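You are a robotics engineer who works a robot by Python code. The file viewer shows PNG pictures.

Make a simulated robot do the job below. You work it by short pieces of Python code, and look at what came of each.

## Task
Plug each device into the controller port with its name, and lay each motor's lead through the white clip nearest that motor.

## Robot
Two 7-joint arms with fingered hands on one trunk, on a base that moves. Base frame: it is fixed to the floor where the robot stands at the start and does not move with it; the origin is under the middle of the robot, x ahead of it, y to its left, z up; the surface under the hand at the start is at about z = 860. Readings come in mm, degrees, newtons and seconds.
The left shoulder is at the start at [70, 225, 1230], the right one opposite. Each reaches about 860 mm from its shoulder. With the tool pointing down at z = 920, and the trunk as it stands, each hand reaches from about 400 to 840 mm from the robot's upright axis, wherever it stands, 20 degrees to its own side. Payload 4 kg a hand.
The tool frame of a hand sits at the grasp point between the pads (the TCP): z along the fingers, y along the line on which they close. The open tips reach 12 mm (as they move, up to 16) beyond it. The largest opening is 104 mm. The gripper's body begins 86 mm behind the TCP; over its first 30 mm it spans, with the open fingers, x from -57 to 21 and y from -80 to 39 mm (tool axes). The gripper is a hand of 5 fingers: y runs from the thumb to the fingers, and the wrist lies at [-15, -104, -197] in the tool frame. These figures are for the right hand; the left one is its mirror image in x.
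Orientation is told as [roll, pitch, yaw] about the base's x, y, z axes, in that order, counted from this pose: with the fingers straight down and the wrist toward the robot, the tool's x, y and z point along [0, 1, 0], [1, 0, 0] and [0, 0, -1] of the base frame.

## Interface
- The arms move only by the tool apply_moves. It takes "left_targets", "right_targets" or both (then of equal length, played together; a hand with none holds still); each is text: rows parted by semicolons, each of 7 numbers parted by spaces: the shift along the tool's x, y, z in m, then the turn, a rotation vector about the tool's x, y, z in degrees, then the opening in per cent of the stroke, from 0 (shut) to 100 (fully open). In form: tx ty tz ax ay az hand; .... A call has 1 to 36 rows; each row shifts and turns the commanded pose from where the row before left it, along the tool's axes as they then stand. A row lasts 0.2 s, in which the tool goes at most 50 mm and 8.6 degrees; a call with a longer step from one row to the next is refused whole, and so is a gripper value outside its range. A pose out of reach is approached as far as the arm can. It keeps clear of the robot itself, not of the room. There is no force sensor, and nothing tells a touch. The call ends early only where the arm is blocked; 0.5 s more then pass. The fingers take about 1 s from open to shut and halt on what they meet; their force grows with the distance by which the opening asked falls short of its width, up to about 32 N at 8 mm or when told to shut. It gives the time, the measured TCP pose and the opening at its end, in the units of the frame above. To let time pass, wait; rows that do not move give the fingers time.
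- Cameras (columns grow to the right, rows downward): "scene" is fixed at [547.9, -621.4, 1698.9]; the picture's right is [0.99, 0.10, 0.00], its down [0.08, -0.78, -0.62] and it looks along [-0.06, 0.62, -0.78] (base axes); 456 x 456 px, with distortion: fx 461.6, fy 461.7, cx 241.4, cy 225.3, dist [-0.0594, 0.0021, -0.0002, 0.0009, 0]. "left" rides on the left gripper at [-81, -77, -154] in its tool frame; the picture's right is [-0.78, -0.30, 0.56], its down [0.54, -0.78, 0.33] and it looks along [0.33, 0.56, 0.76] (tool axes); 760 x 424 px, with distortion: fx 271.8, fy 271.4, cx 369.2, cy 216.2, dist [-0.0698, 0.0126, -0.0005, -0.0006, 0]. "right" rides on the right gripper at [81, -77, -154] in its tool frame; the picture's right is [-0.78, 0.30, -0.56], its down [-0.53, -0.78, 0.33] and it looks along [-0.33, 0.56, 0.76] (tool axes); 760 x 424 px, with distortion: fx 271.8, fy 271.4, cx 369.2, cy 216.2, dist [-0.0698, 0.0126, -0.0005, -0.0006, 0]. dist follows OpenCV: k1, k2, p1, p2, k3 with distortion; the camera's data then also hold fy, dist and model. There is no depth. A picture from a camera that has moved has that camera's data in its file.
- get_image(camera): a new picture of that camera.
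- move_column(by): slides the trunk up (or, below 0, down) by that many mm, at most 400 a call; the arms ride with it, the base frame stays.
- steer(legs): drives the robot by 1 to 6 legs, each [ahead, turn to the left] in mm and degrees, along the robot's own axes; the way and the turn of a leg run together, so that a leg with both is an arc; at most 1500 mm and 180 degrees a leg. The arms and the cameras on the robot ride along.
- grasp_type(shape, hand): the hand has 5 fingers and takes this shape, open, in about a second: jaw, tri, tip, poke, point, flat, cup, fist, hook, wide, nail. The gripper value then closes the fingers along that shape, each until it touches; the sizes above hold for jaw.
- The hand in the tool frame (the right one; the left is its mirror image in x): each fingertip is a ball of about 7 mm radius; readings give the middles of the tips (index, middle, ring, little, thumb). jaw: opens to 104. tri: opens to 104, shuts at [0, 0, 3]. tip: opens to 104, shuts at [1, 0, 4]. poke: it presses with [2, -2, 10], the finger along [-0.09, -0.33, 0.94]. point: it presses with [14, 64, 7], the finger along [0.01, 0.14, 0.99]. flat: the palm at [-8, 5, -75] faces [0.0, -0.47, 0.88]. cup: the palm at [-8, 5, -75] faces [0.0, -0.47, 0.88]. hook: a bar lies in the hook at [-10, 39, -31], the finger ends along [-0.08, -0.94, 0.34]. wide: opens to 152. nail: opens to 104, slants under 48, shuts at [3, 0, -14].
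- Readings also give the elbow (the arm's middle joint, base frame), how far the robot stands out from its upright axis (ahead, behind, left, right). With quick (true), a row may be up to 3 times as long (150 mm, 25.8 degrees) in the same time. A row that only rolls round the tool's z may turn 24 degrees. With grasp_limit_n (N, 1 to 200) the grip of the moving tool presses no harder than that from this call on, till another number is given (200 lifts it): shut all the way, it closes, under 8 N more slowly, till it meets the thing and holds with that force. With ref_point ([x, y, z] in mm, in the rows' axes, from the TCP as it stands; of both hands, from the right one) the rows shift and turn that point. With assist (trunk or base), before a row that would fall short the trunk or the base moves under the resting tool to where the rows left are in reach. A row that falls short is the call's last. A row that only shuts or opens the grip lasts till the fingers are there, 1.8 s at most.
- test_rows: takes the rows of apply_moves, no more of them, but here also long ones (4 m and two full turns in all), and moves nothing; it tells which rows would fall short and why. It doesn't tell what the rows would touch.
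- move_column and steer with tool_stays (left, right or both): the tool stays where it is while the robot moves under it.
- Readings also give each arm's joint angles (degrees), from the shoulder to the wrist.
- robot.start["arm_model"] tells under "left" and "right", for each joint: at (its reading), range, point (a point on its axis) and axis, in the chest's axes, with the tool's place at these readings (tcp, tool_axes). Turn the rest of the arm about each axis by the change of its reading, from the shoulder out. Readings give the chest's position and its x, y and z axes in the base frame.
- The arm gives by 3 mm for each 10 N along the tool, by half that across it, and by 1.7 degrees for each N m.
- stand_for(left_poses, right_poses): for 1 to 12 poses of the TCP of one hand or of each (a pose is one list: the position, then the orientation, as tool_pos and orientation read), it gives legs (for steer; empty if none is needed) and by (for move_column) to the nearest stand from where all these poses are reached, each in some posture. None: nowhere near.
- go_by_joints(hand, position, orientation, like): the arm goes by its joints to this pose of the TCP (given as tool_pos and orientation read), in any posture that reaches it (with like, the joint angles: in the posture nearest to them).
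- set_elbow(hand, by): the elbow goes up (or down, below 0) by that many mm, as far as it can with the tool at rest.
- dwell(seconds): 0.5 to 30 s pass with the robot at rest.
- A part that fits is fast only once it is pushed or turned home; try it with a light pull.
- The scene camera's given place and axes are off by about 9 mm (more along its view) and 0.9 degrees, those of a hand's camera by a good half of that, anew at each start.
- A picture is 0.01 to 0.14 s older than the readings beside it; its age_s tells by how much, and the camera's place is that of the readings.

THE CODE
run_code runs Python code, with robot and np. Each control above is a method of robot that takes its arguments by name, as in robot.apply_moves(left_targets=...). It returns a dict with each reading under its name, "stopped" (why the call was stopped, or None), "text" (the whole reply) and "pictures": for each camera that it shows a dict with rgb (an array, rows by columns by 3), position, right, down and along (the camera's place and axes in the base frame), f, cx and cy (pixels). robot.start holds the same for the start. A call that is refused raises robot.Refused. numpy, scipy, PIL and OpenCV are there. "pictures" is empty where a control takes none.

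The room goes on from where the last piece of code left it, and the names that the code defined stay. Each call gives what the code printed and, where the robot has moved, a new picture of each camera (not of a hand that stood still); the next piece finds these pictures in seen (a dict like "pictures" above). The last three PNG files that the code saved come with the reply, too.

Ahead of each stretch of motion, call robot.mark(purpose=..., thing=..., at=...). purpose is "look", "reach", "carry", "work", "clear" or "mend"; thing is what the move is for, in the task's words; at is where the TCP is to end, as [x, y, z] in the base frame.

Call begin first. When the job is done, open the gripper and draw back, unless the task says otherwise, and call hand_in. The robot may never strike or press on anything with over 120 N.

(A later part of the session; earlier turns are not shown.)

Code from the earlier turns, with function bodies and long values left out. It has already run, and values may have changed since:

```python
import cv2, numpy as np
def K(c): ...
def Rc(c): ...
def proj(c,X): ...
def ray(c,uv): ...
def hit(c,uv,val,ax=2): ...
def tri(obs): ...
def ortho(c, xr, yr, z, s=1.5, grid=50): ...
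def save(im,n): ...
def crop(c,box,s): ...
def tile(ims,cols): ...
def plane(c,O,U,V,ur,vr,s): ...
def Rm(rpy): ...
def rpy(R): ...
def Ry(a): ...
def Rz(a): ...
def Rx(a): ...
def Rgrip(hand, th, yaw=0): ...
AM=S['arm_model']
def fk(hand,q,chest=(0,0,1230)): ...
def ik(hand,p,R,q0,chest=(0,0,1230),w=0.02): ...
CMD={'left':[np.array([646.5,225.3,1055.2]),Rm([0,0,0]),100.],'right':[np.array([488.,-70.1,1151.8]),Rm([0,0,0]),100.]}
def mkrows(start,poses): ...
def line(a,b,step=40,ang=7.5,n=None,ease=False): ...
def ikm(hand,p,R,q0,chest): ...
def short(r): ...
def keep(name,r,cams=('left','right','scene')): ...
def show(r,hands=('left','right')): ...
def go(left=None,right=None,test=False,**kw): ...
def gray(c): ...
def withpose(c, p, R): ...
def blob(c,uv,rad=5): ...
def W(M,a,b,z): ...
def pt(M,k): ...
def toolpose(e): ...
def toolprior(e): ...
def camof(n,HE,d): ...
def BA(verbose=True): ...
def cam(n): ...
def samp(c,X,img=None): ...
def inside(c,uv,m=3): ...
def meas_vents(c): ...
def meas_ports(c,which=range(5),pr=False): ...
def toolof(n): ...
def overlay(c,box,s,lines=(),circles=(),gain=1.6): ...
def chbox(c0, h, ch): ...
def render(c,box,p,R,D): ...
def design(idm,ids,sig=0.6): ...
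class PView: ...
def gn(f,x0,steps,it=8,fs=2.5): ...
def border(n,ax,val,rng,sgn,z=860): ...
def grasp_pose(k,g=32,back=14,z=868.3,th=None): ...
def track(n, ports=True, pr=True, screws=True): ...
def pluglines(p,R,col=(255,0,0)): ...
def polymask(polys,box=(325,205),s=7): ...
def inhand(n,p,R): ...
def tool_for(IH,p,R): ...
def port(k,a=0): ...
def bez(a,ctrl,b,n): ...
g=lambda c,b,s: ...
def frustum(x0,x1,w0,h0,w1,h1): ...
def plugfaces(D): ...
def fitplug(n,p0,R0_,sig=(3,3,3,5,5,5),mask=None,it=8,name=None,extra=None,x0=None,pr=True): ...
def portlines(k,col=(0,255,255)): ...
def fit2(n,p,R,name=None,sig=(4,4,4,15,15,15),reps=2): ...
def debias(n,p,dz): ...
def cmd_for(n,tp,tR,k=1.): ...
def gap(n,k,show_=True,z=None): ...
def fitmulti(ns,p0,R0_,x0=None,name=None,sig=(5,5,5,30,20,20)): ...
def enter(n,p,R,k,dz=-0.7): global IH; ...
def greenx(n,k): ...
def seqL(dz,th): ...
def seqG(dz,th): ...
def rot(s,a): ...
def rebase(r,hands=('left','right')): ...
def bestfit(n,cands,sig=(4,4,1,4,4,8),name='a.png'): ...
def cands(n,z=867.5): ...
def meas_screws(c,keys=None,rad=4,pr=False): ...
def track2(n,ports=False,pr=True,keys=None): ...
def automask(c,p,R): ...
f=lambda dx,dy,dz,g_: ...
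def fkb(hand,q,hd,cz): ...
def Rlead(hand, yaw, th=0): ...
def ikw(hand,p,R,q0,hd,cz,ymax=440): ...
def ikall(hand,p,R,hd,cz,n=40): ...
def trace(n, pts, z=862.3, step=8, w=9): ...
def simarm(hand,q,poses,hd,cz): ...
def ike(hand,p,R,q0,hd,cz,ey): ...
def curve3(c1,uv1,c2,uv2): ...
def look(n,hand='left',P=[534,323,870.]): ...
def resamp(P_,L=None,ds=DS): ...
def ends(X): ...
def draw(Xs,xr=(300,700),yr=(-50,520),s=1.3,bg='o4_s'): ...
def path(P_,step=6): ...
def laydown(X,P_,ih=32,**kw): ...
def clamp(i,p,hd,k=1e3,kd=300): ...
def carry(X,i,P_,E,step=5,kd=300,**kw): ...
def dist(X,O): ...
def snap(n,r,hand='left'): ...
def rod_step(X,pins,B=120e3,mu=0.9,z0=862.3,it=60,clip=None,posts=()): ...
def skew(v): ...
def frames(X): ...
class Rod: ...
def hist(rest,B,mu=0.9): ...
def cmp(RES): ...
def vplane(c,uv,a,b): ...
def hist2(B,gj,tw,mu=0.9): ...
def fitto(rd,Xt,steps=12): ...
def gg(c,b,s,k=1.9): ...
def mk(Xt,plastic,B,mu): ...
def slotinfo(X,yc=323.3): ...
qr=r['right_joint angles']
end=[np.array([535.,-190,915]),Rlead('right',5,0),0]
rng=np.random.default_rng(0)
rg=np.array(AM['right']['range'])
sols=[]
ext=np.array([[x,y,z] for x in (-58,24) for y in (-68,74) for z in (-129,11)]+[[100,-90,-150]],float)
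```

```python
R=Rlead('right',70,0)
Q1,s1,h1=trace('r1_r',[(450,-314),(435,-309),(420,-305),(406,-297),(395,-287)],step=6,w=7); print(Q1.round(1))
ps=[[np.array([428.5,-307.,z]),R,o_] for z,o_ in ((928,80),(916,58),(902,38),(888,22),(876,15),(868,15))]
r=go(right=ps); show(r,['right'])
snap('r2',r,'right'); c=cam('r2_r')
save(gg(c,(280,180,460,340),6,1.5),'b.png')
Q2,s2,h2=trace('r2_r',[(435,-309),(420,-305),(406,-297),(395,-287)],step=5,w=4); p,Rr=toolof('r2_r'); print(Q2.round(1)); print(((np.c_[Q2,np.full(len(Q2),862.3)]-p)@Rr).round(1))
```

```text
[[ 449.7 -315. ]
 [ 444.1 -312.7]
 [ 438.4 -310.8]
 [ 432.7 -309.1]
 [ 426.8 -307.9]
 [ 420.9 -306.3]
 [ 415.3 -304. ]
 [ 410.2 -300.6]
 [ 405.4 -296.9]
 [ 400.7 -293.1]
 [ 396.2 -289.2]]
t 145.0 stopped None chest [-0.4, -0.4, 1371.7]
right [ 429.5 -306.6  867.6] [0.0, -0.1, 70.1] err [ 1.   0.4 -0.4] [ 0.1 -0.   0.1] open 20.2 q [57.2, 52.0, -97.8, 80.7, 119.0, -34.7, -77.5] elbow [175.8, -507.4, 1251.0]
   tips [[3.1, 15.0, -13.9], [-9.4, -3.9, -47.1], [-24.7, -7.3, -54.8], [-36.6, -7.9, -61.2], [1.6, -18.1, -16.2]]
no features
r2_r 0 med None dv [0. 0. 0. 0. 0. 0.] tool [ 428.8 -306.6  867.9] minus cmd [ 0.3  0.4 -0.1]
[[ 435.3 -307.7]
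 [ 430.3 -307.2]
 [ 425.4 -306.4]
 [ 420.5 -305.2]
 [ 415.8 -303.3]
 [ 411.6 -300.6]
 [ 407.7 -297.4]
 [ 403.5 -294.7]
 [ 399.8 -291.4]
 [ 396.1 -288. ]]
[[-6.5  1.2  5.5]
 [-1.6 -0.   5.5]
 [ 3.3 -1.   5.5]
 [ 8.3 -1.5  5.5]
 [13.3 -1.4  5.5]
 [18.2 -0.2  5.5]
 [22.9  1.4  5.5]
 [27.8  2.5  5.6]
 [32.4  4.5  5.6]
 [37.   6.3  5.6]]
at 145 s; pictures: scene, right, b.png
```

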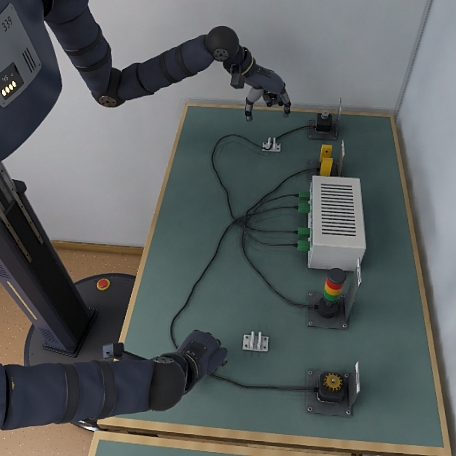

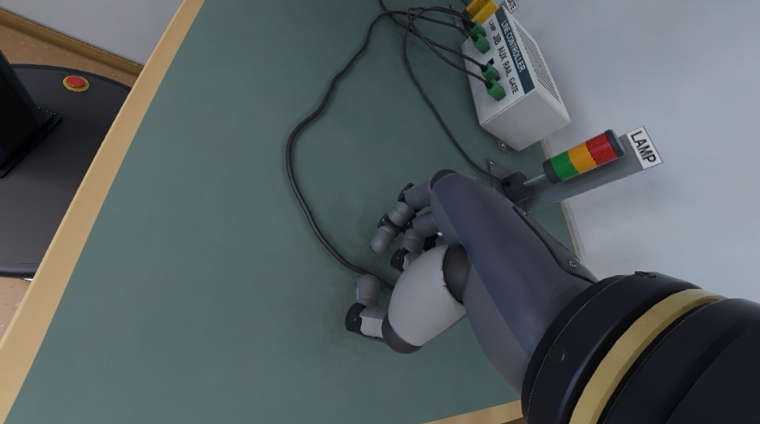

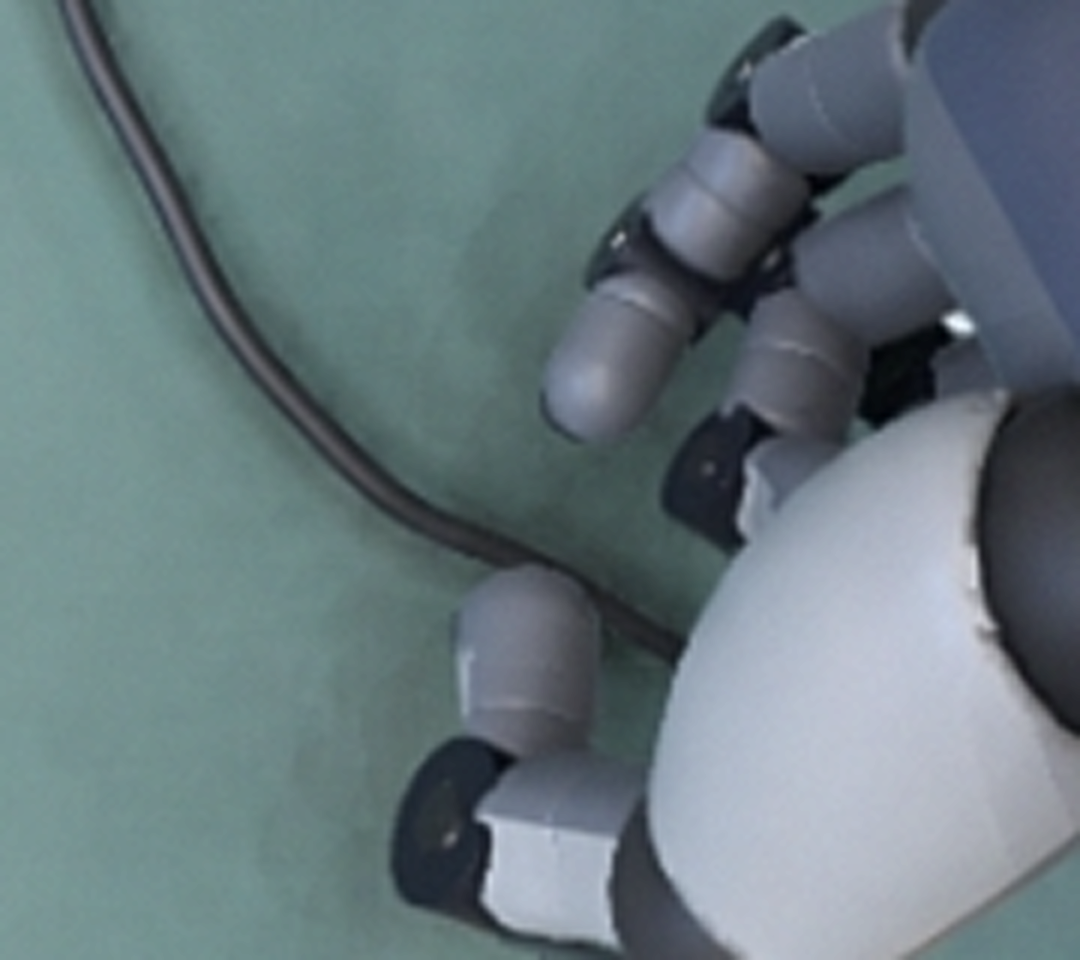

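```python
P_=np.array([428.5,-307.,0])
r=go(right=[[P_+[0,0,z],R,o_] for z,o_ in ((860,13),(854.5,13),(851.5,13))]); show(r,['right'])
r=go(right=[[P_+[0,0,851.5],R,0]],grasp_limit_n=5); show(r,['right'])
robot.mark(purpose='carry',thing="right motor's lead",at=[535,-190,862])
r=go(right=[[P_+[0,0,z],R,0] for z in (859.5,867.5,875.5)]); show(r,['right'])
snap('r3',r,'right'); c=cam('r3_r')
save(gg(c,(280,180,460,340),6,1.5),'b.png')
```

```text
t 146.1 stopped None chest [-0.5, -1.6, 1371.1]
right [ 427.1 -306.7  853.1] [0.1, 0.0, 69.9] err [-1.4  0.3  1.6] [ 0.   0.1 -0.1] open 14.0 q [56.2, 50.5, -98.5, 78.0, 121.5, -33.8, -80.6] elbow [179.6, -501.6, 1244.3]
   tips [[2.4, 14.3, -13.7], [-8.4, -3.8, -47.9], [-24.7, -7.3, -54.8], [-36.3, -8.5, -62.6], [3.7, -14.9, -15.3]]
t 146.8 stopped None chest [-0.3, 0.6, 1370.9]
right [ 429.7 -304.5  852.6] [-0.1, -0.2, 70.0] err [1.2 2.5 1.1] [ 0.1 -0.2 -0. ] open 5.5 q [56.3, 50.4, -98.5, 78.1, 121.6, -33.7, -80.6] elbow [183.5, -499.4, 1243.6]
   tips [[4.0, 7.8, -12.4], [-8.4, -3.8, -47.9], [-24.7, -7.3, -54.8], [-36.3, -8.5, -62.6], [3.3, -9.7, -14.9]]
t 147.9 stopped None chest [-0.5, 1.4, 1371.4]
right [ 429.  -306.5  874.2] [0.2, -0.1, 70.1] err [ 0.5  0.5 -1.3] [0.2 0.1 0.1] open 0.1 q [59.0, 52.7, -99.2, 82.2, 119.1, -34.4, -76.5] elbow [176.9, -508.8, 1257.6]
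   tips [[5.3, 4.2, -11.6], [-9.4, -3.7, -51.5], [-25.1, -7.3, -58.8], [-36.0, -7.7, -63.8], [3.1, -7.9, -14.1]]
no features
r3_r 0 med None dv [0. 0. 0. 0. 0. 0.] tool [ 427.9 -306.1  874.9] minus cmd [-0.6  0.9 -0.6]
at 148 s; pictures: scene, right, b.png
```

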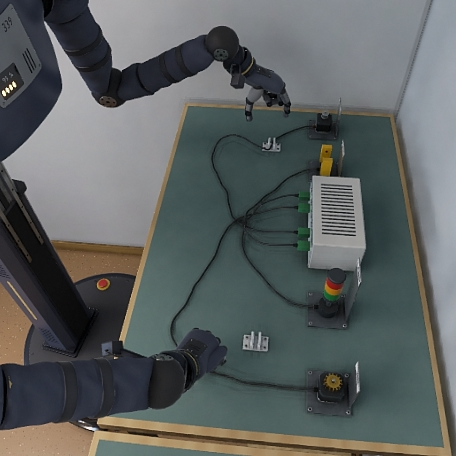

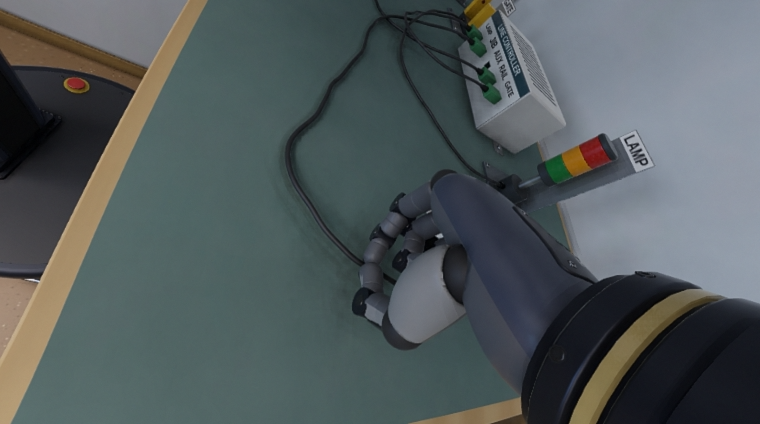

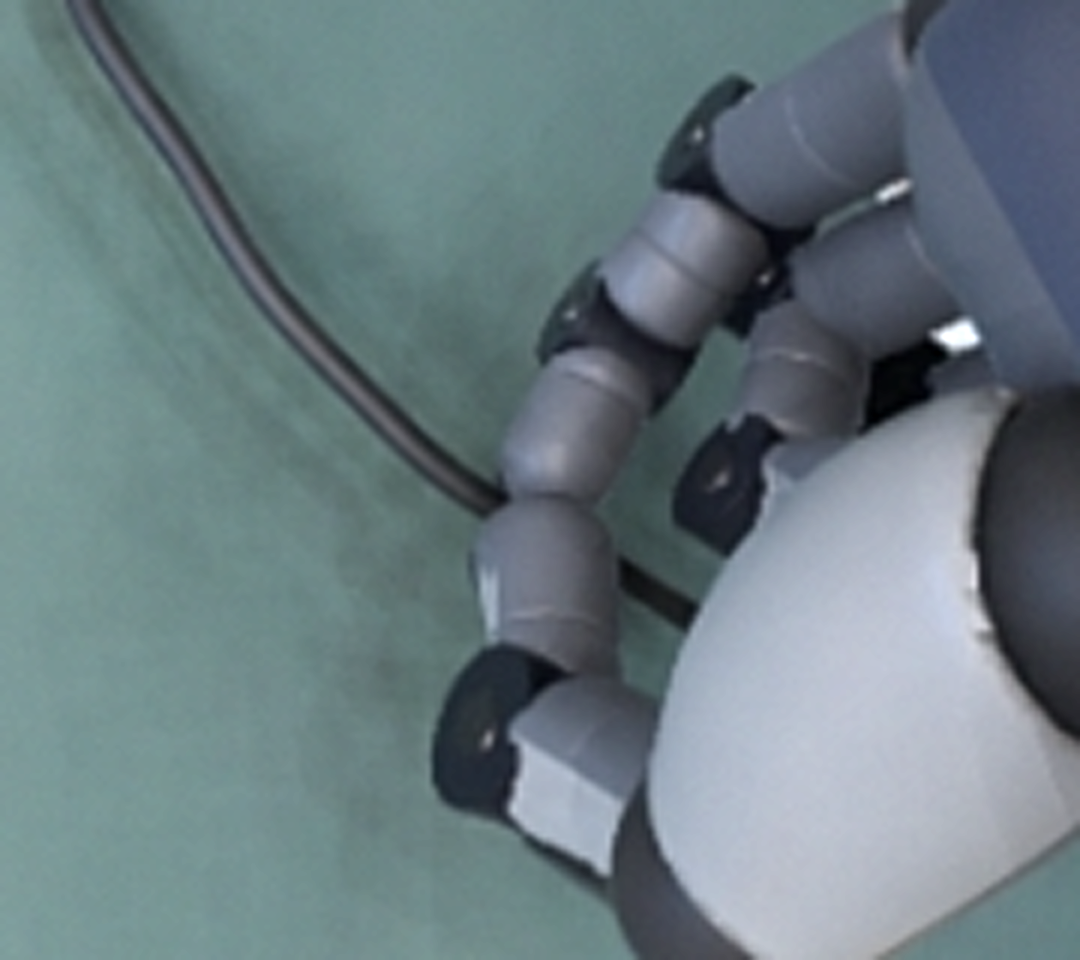

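```python
end=[np.array([534.,-194,910]),Rlead('right',5,0),0]
ps=bez(CMD['right'],[[438,-300,925],[485,-222,945]],end,12)
print([round(np.linalg.norm(x[0]+[0,0,8]-[655,-330,872])) for x in ps])
o=simarm('right',r['right_joint angles'],ps,-8.8,1371); print(o[-1],max(x[1] for x in o))
t=short(go(right=ps,test=True)); print(t)
if t.startswith('every'):
    r=go(right=ps); show(r,['right'])
    snap('r4',r,'right'); c=cam('r4_r'); cs=cam('r4_s')
    save(gg(cs,(200,290,330,410),8,1.3),'a.png'); save(gg(c,(180,170,530,420),3,1.4),'b.png')
```

```text
[226, 224, 221, 217, 213, 209, 205, 201, 198, 194, 191, 188]
(array([ 51.5,  34.5, -83.8,  91.2,  24.8, -52.2,  60.5]), np.float64(0.0008755979905565213), array([ 228.7, -436. , 1196.6]), array([ 431.3, -218. , 1107.2])) 0.016849083746197275
every row is in reach
t 150.9 stopped None chest [-0.7, 1.6, 1370.9]
right [ 533.1 -192.9  912.6] [0.1, 0.0, 5.0] err [-0.9  1.1  2.6] [ 0.1  0.  -0. ] open 0.1 q [56.1, 34.8, -89.9, 91.6, 25.8, -51.0, 65.0] elbow [238.6, -439.0, 1213.7]
   tips [[5.3, 4.2, -11.6], [-9.3, -3.1, -56.8], [-24.7, -5.7, -63.7], [-35.8, -6.5, -68.9], [3.1, -7.9, -14.1]]
no features
r4_r 0 med None dv [0. 0. 0. 0. 0. 0.] tool [ 533.7 -193.3  911.2] minus cmd [-0.3  0.7  1.2]
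at 151 s; pictures: scene, right, a.png, b.png
```

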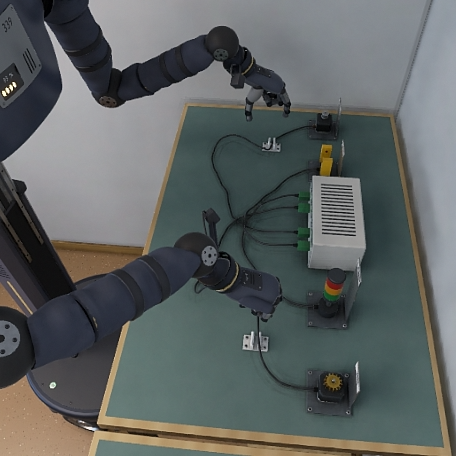

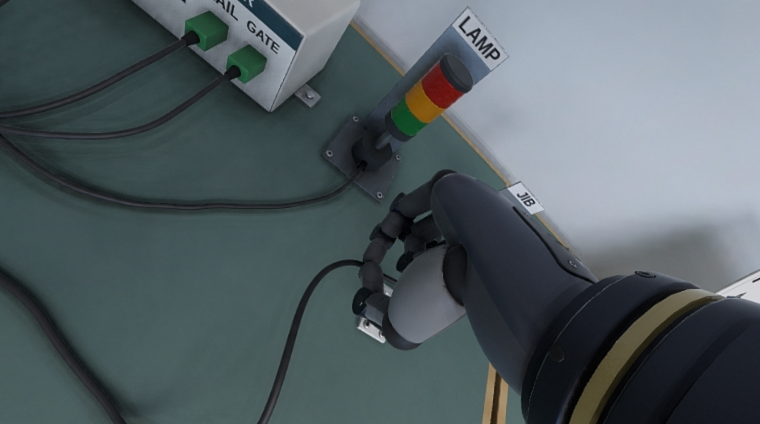

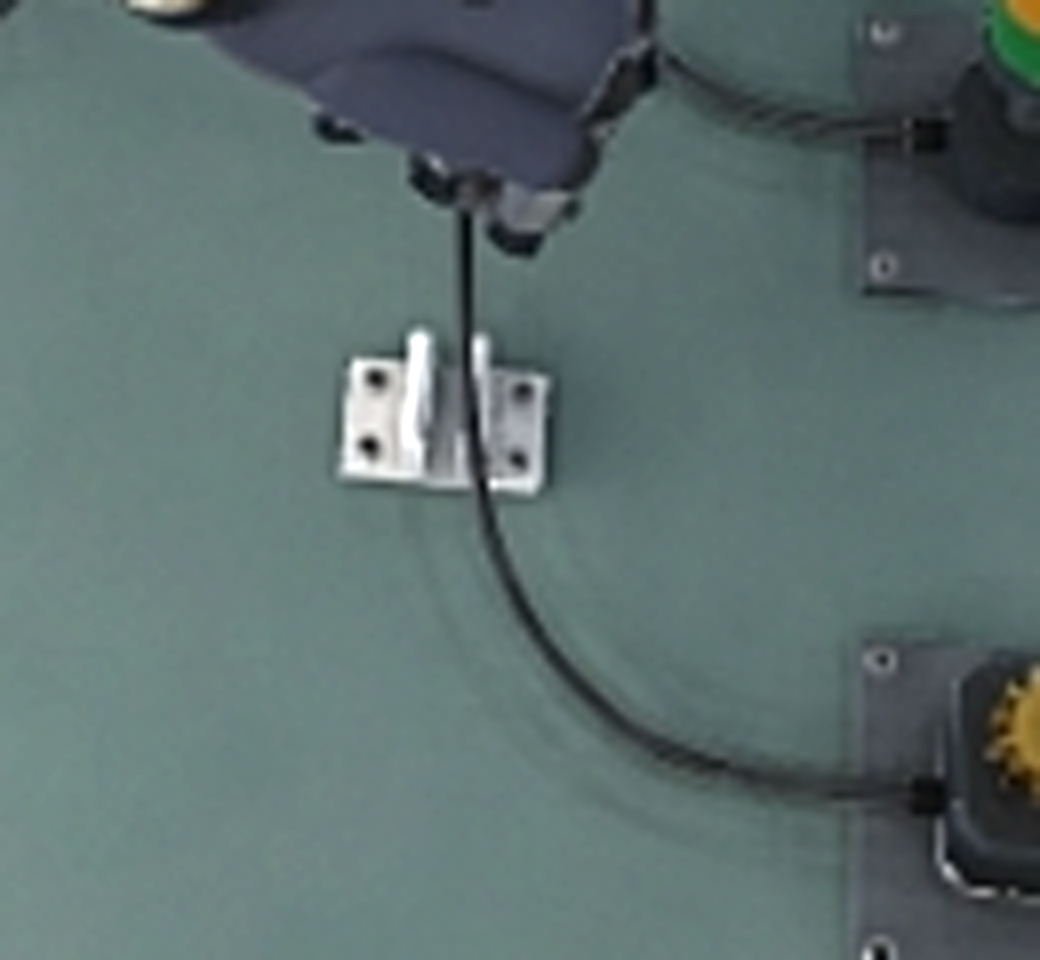

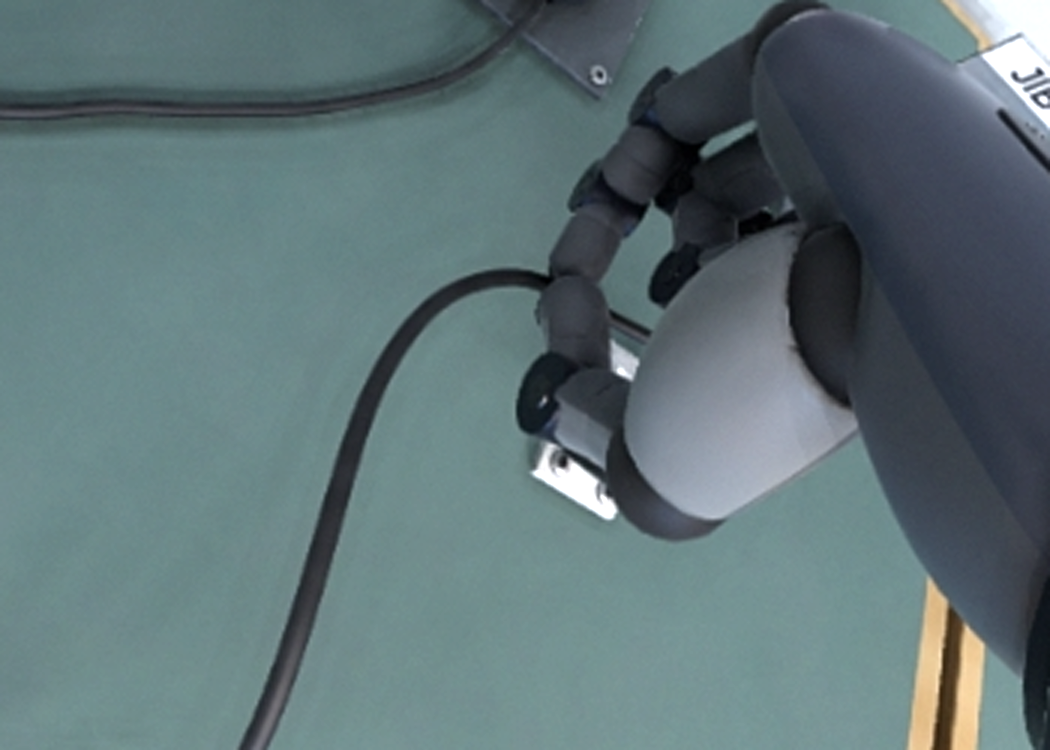

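```python
def slotx(cs,z,pts,o,s):
    return [np.ravel(hit(cs,np.array(u)/s+o-(0.5-0.5/s),zz))[:2].round(1).tolist() for u,zz in zip(pts,z)]
print(slotx(cs,[915,910,905,900,895],[(466,240),(467,320),(471,400),(480,480),(497,550)],[200,290],8))
print(slotx(cs,[883]*4,[(420,338),(412,440),(482,343),(472,440)],[200,290],8))
b=[np.array([532.,-193,885]),Rlead('right',5,0),0]
r=go(right=line(CMD['right'],b,n=3)); show(r,['right'])
snap('r5',r,'right'); c=cam('r5_r'); cs=cam('r5_s')
save(gg(cs,(220,300,300,380),12,1.2),'a.png'); save(gg(c,(180,170,530,420),3,1.4),'b.png')
```

```text
[[536.4, -221.6], [538.1, -239.7], [540.5, -257.5], [543.9, -274.8], [549.0, -289.4]]
[[526.8, -232.5], [527.0, -258.9], [541.9, -232.4], [541.2, -257.6]]
t 151.9 stopped None chest [-0.4, 1.8, 1370.9]
right [ 532.7 -192.2  886. ] [0.1, 0.1, 5.1] err [0.7 0.8 1. ] [0.1 0.1 0.1] open 0.1 q [53.4, 33.3, -89.9, 88.1, 23.2, -48.5, 65.6] elbow [235.8, -433.0, 1199.9]
   tips [[5.3, 4.2, -11.6], [-9.3, -3.1, -56.8], [-24.7, -5.7, -63.7], [-35.8, -6.5, -68.9], [3.1, -7.9, -14.1]]
no features
r5_r 0 med None dv [0. 0. 0. 0. 0. 0.] tool [ 532.  -191.9  885.8] minus cmd [-0.   1.1  0.8]
at 152 s; pictures: scene, right, a.png, b.png
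```

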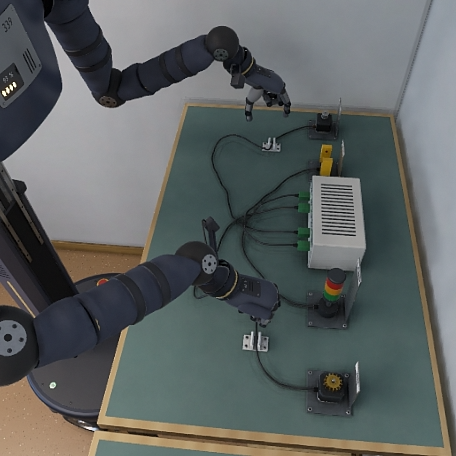

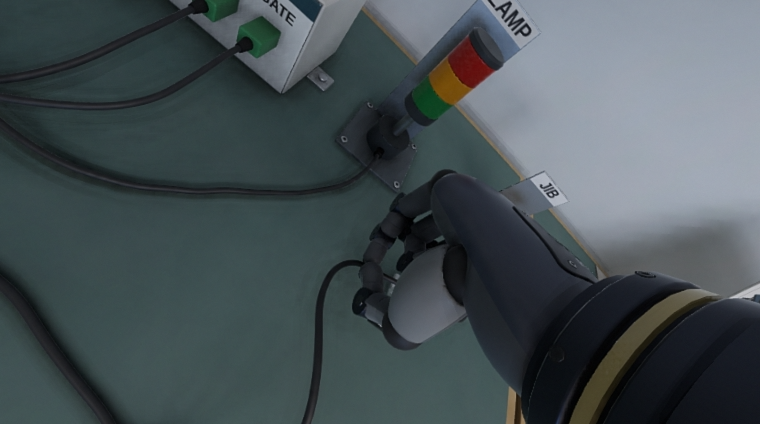

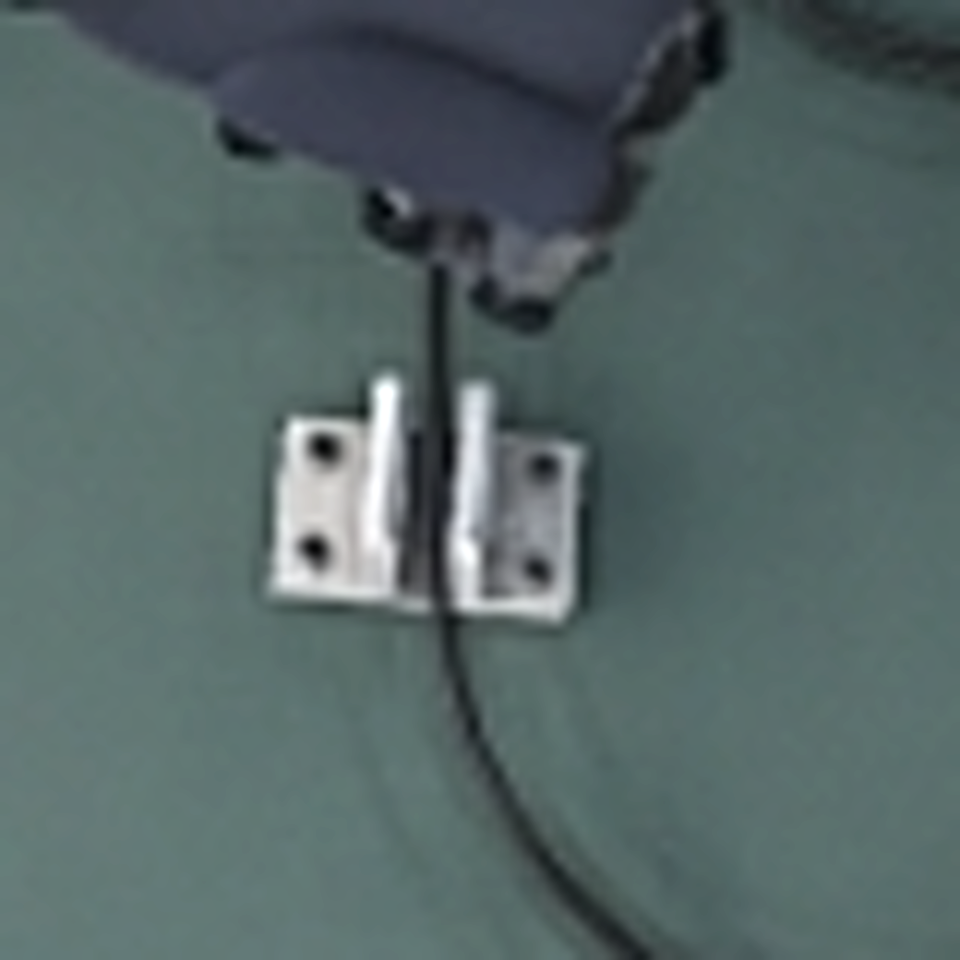

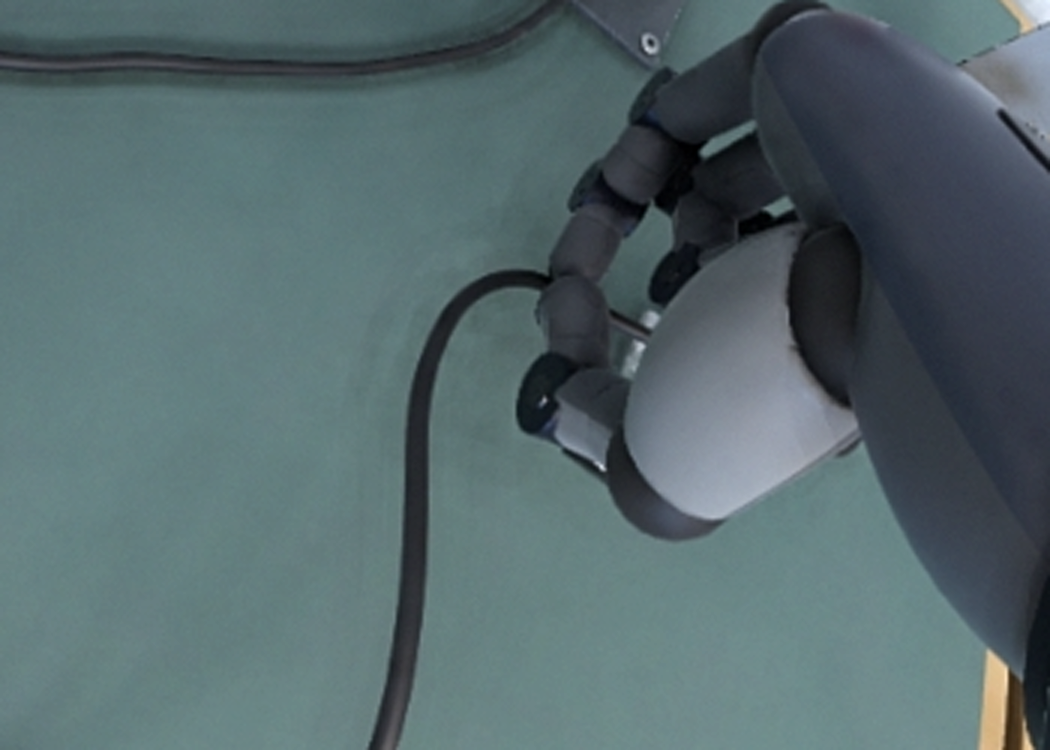

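```python
b=[np.array([531.,-189,856.5]),Rlead('right',8,0),0]
r=go(right=line(CMD['right'],b,n=4)); show(r,['right'])
snap('r6',r,'right'); c=cam('r6_r'); cs=cam('r6_s')
save(gg(cs,(160,250,320,400),6,1.3),'a.png'); save(gg(c,(180,170,530,420),3,1.4),'b.png')
```

```text
t 153.1 stopped None chest [-0.4, 1.8, 1370.9]
right [ 530.7 -190.1  856.5] [0.0, 0.2, 7.7] err [-0.3 -1.1  0. ] [-0.   0.2 -0.3] open 0.1 q [51.3, 31.5, -90.7, 83.0, 22.0, -43.3, 63.5] elbow [237.0, -421.1, 1186.5]
   tips [[5.3, 4.2, -11.6], [-9.3, -3.1, -56.8], [-24.7, -5.7, -63.7], [-35.8, -6.5, -68.9], [3.1, -7.9, -14.1]]
no features
r6_r 0 med None dv [0. 0. 0. 0. 0. 0.] tool [ 530.8 -189.6  856.8] minus cmd [-0.2 -0.6  0.3]
at 153 s; pictures: scene, right, a.png, b.png
```

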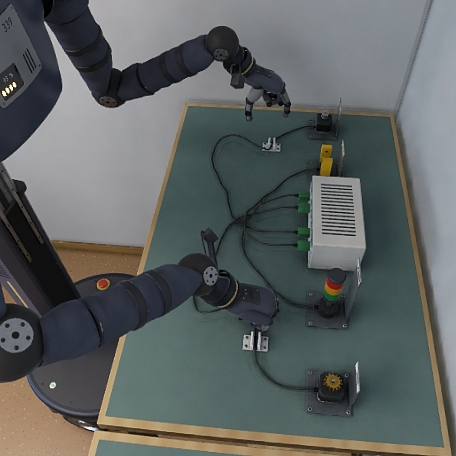

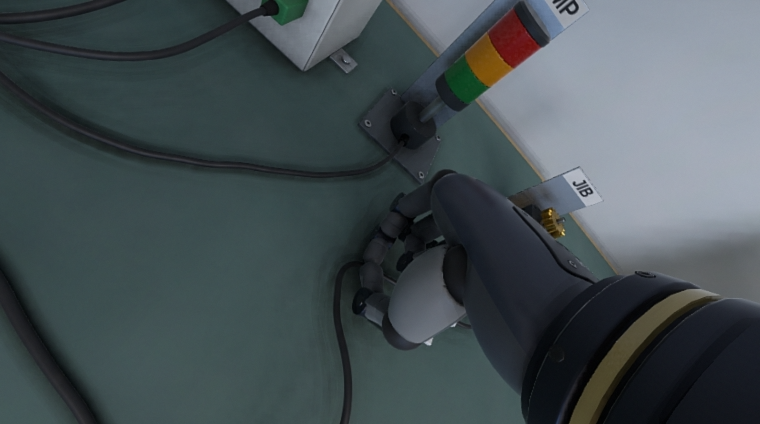

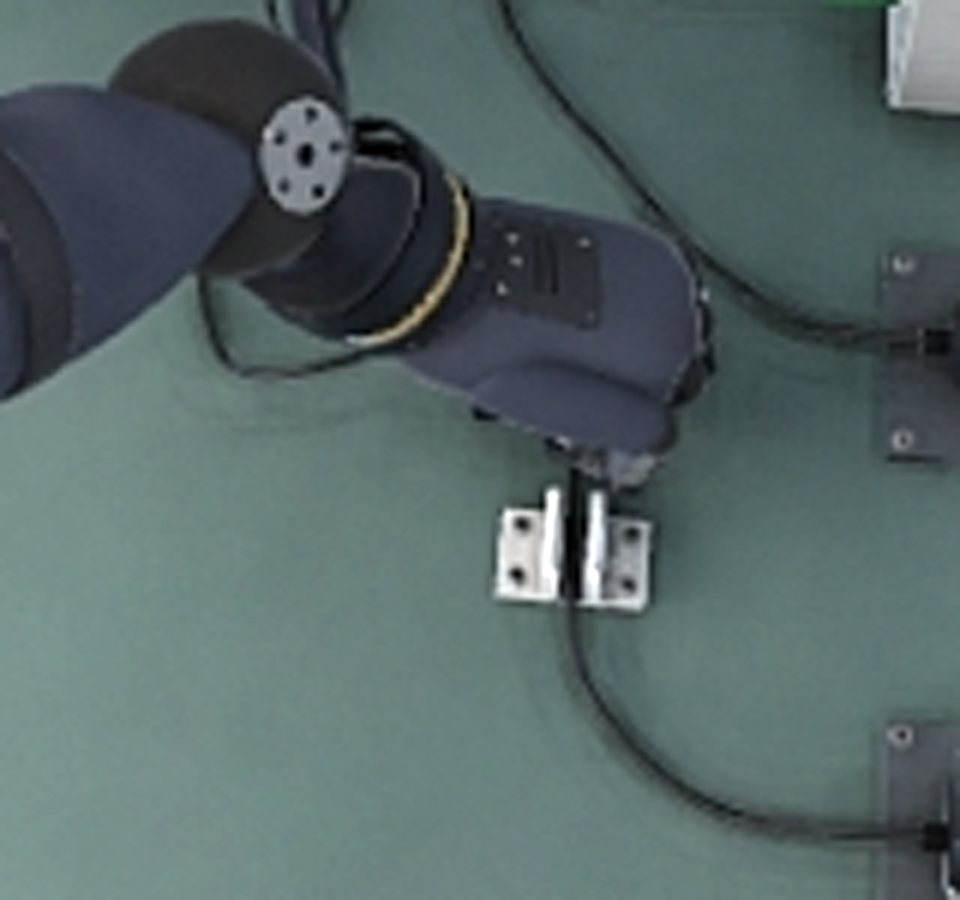

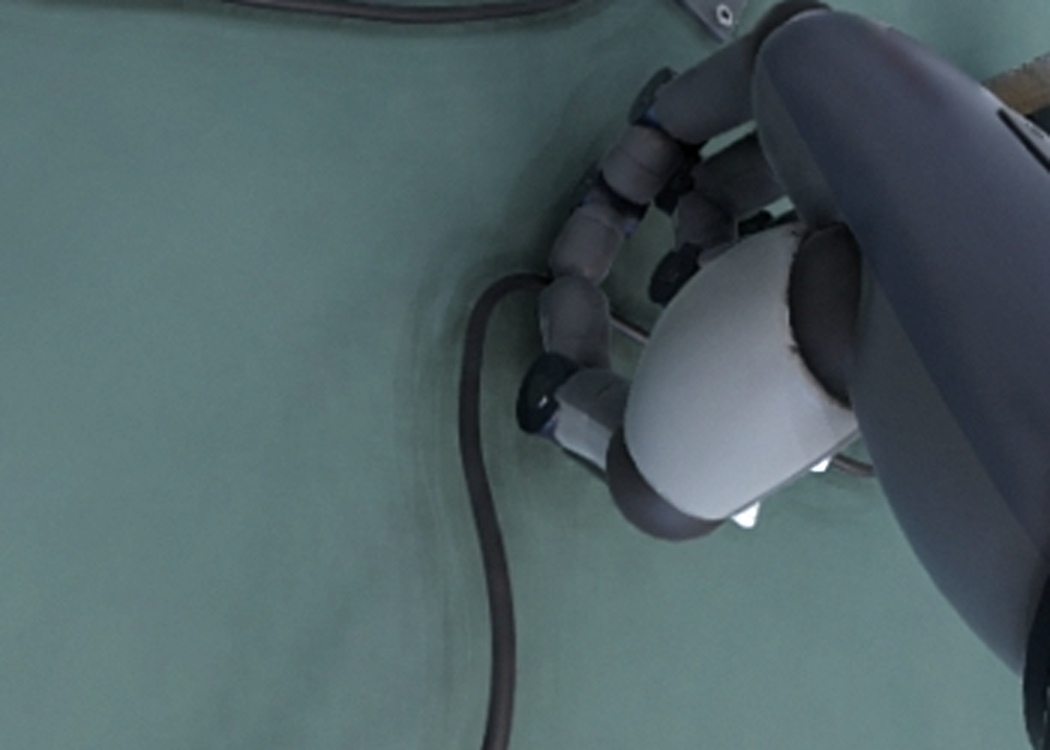

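```python
robot.mark(purpose='clear',thing="right motor's lead",at=[520,-230,990])
p,R,_=CMD['right']
r=go(right=[[p+[0,0,-0.5],R,12],[p+[0,0,-0.5],R,38]]); show(r,['right'])
snap('r7',r,'right'); c=cam('r7_r'); cs=cam('r7_s')
save(gg(cs,(160,250,320,400),6,1.3),'a.png'); save(gg(c,(180,170,530,420),3,1.6),'b.png')
```

```text
t 154.9 stopped None chest [0.5, -0.4, 1370.0]
right [ 530.7 -190.4  856.8] [0.0, 0.1, 7.7] err [-0.3 -1.4  0.8] [-0.   0.1 -0.3] open 38.7 q [51.3, 31.6, -90.7, 83.1, 22.0, -43.3, 63.6] elbow [233.1, -422.2, 1187.5]
   tips [[1.7, 27.2, -14.1], [-7.6, -3.0, -46.3], [-24.2, -7.1, -56.1], [-36.3, -7.3, -61.7], [1.2, -27.8, -13.6]]
no features
r7_r 0 med None dv [0. 0. 0. 0. 0. 0.] tool [ 530.9 -189.7  856.8] minus cmd [-0.1 -0.7  0.8]
at 155 s; pictures: scene, right, a.png, b.png
```

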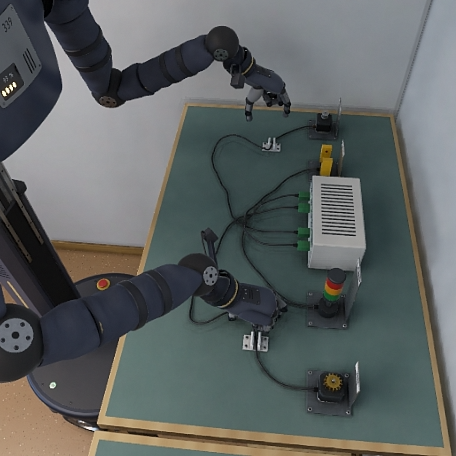

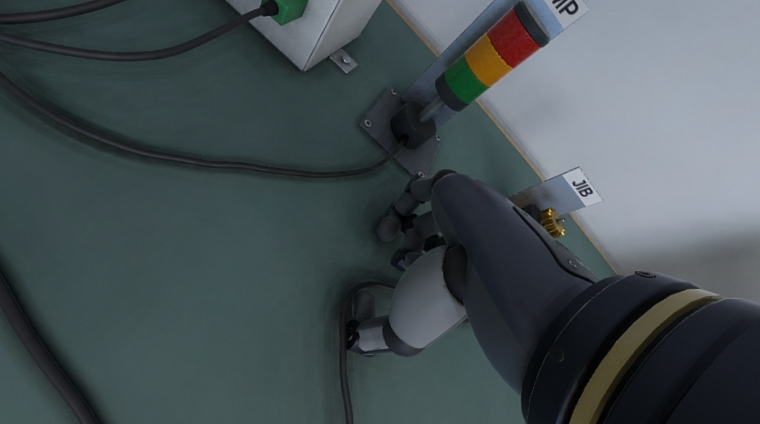

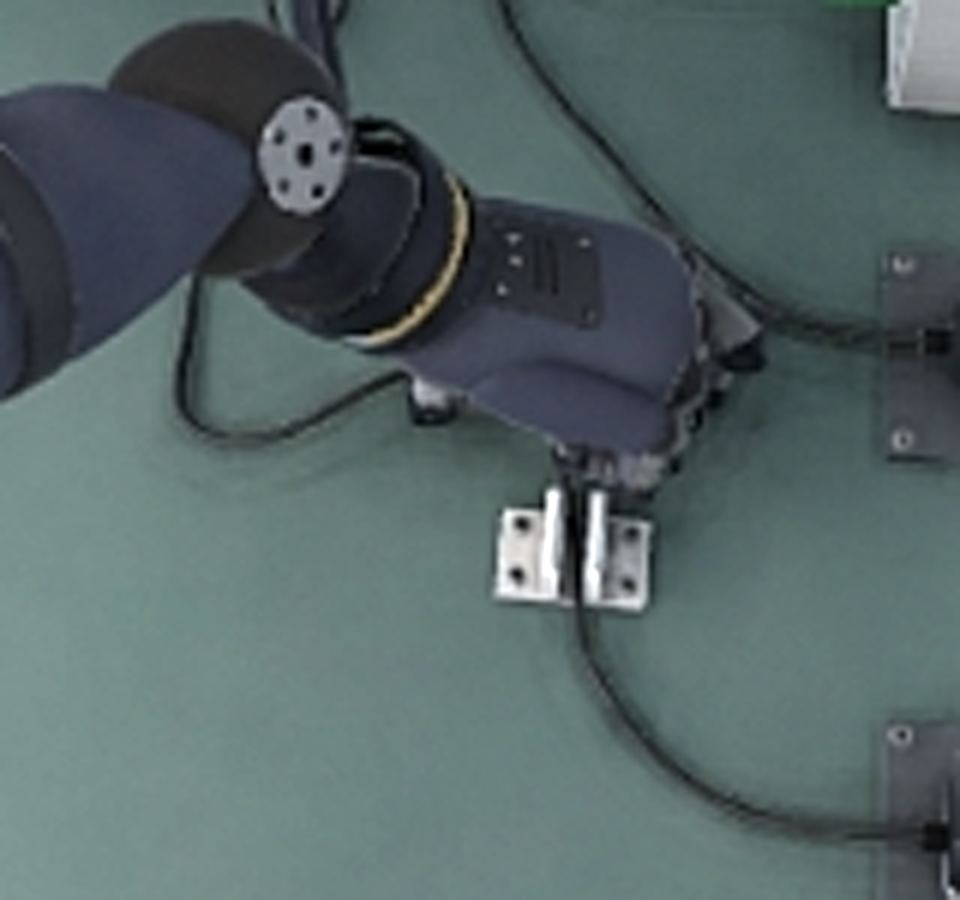

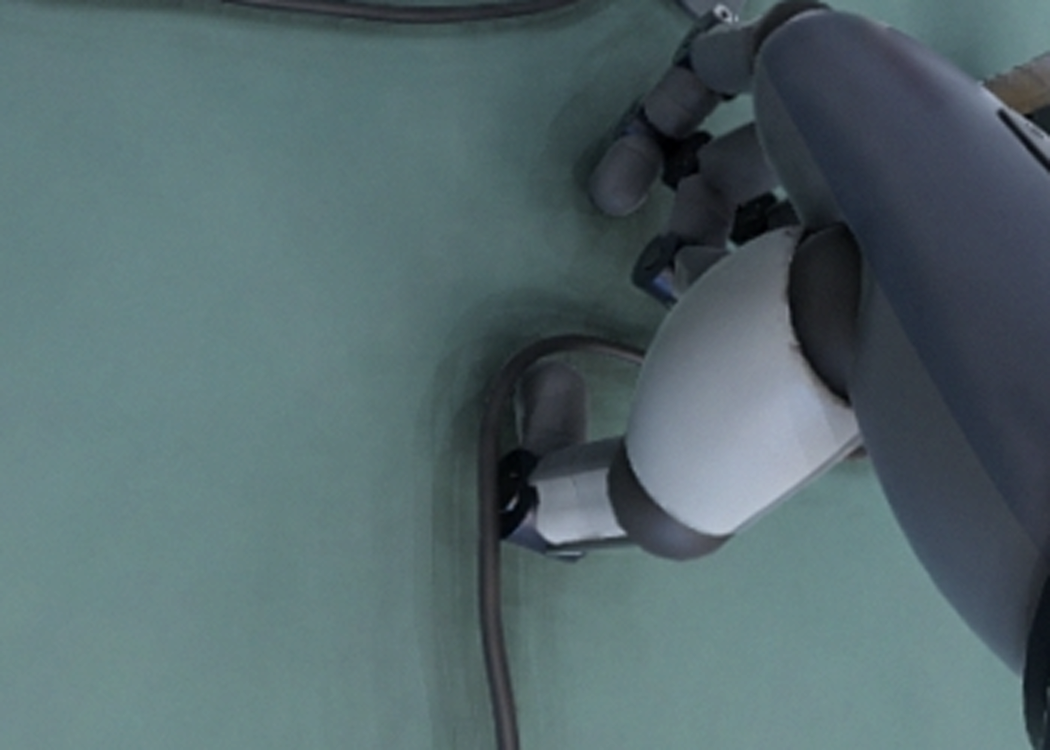

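```python
R=CMD['right'][1]
ps=[[np.array([529.,-195,861]),R,42],[np.array([527.,-204,872]),R,46],[np.array([525.,-214,889]),R,54],[np.array([523.,-222,910]),R,62]]
r=go(right=ps); show(r,['right'])
snap('r8',r,'right'); c=cam('r8_r'); cs=cam('r8_s')
save(gg(cs,(160,250,320,400),6,1.3),'a.png'); save(gg(c,(180,170,530,420),3,1.6),'b.png')
```

```text
t 156.2 stopped None chest [0.1, -0.6, 1369.9]
right [ 523.9 -223.7  910.6] [0.0, -0.1, 8.0] err [ 0.9 -1.7  0.6] [ 0.  -0.1  0. ] open 63.5 q [56.3, 40.0, -90.7, 93.5, 27.7, -46.1, 60.6] elbow [223.9, -461.8, 1223.9]
   tips [[-0.1, 39.2, -2.4], [-7.6, -3.0, -46.3], [-24.2, -7.1, -56.1], [-36.3, -7.3, -61.7], [0.5, -39.7, -2.2]]
r8_r 2 med 0.1 dv [ 0.  -0.1 -0.1  0.  -0.   0. ] tool [ 523.6 -222.8  910. ] minus cmd [ 0.6 -0.8 -0. ]
at 156 s; pictures: scene, right, a.png, b.png
```

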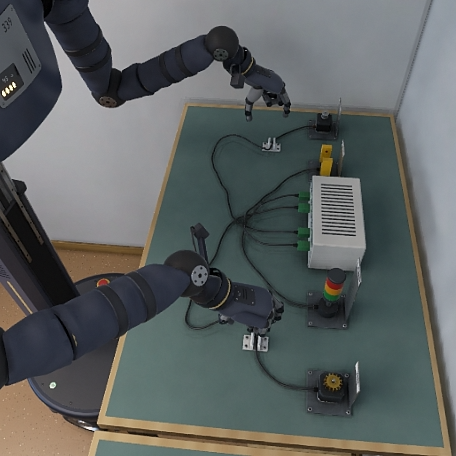

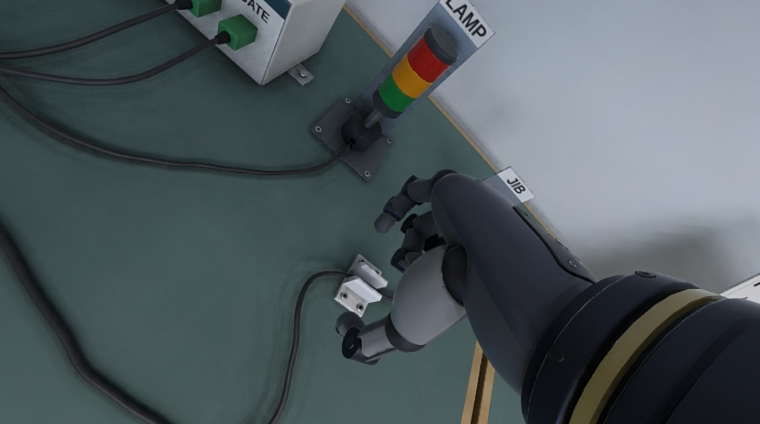

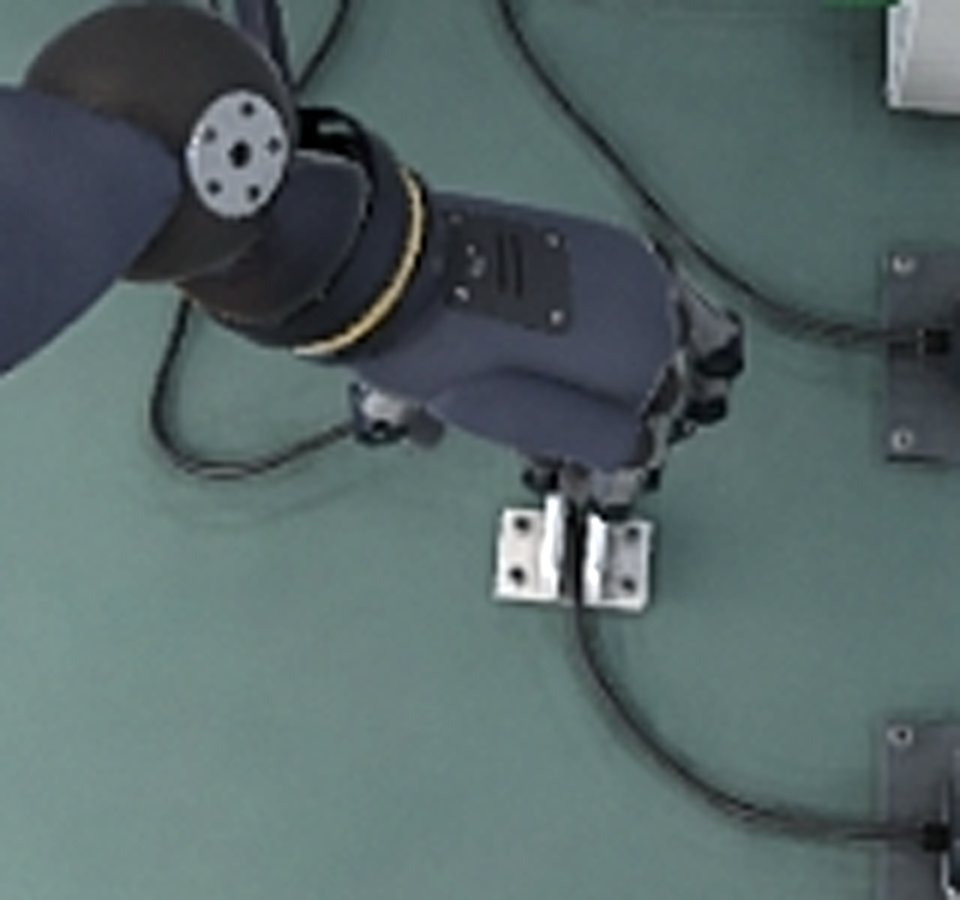

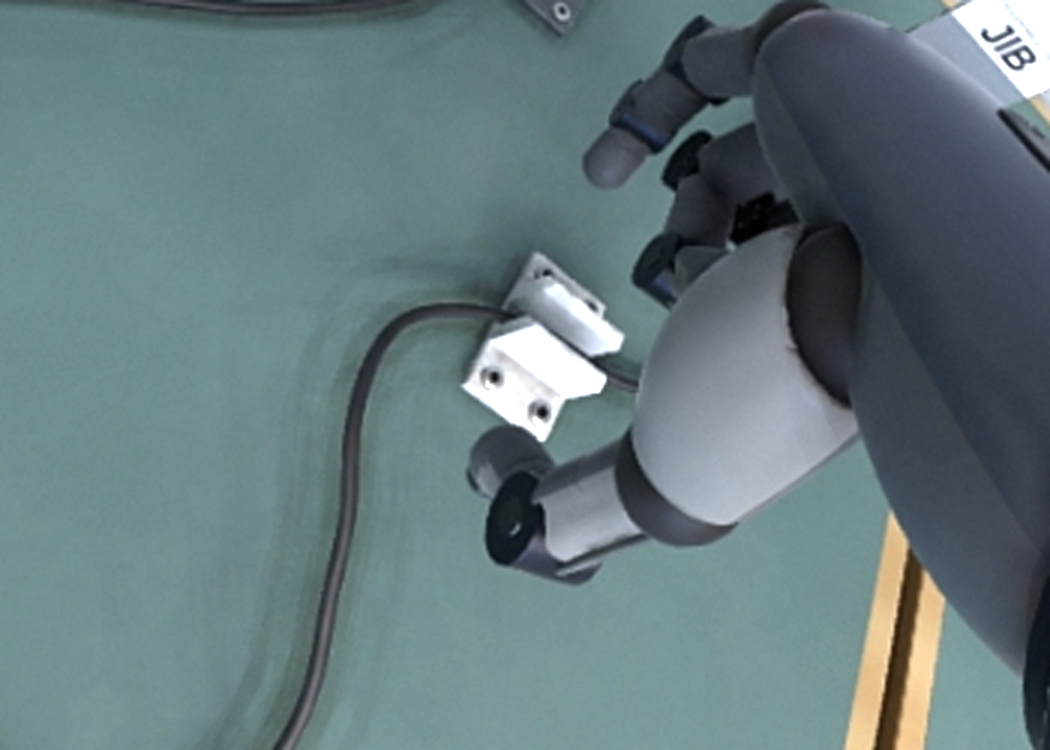

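```python
def xplane(c,uv,x):
    d=ray(c,np.array(uv,float))[0]; o=np.array(c['position']); return o+d*(x-o[0])/d[0]
for u in [(510,317),(490,313),(470,311),(445,310),(612,380),(635,388)]:
    uv=np.array(u)/3+[180,170]-.333; print(u,[xplane(c,uv,x).round(1).tolist() for x in (528,531.5,535,538)])
Lf=np.array([(335,570),(325,640),(310,700),(288,745)],float)/3+[180,170]-.333
S=np.array([(400,395),(350,425),(290,455),(235,470),(190,465),(163,440),(156,400),(168,350),(185,305)])/6+[160,250]-0.42
print(curve3(c,Lf,cs,S))
im=gg(c,(320,245,400,325),11,1.3).copy()
for x,z,col in ((529.5,883,(255,0,0)),(539.5,883,(255,0,0)),(531.8,865.3,(0,255,0)),(531.8,872,(255,255,0))):
    u=((proj(c,np.array([[x,-220,z],[x,-270,z]],float))-[320,245]+.45)*11).astype(int); cv2.line(im,tuple(map(int,u[0])),tuple(map(int,u[1])),col,1)
save(im,'b.png')
```

```text
(510, 317) [[528.0, -227.5, 876.5], [531.5, -230.3, 869.3], [535.0, -233.1, 862.1], [538.0, -235.4, 856.0]]
(490, 313) [[528.0, -223.9, 870.8], [531.5, -226.5, 863.4], [535.0, -229.2, 856.1], [538.0, -231.4, 849.7]]
(470, 311) [[528.0, -220.8, 863.9], [531.5, -223.3, 856.3], [535.0, -225.9, 848.7], [538.0, -228.0, 842.1]]
(445, 310) [[528.0, -217.3, 854.1], [531.5, -219.7, 846.1], [535.0, -222.0, 838.1], [538.0, -224.1, 831.2]]
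(612, 380) [[528.0, -260.1, 884.1], [531.5, -264.1, 877.2], [535.0, -268.0, 870.3], [538.0, -271.4, 864.4]]
(635, 388) [[528.0, -265.0, 888.7], [531.5, -269.2, 882.0], [535.0, -273.4, 875.3], [538.0, -276.9, 869.5]]
[[ 453.  -217.5  882.3   -0.1]
 [ 441.1 -224.1  879.6    0.1]
 [ 430.4 -228.2  878.    -0.1]
 [ 421.7 -229.9  874.6    0. ]]
at 156 s; pictures: b.png
```

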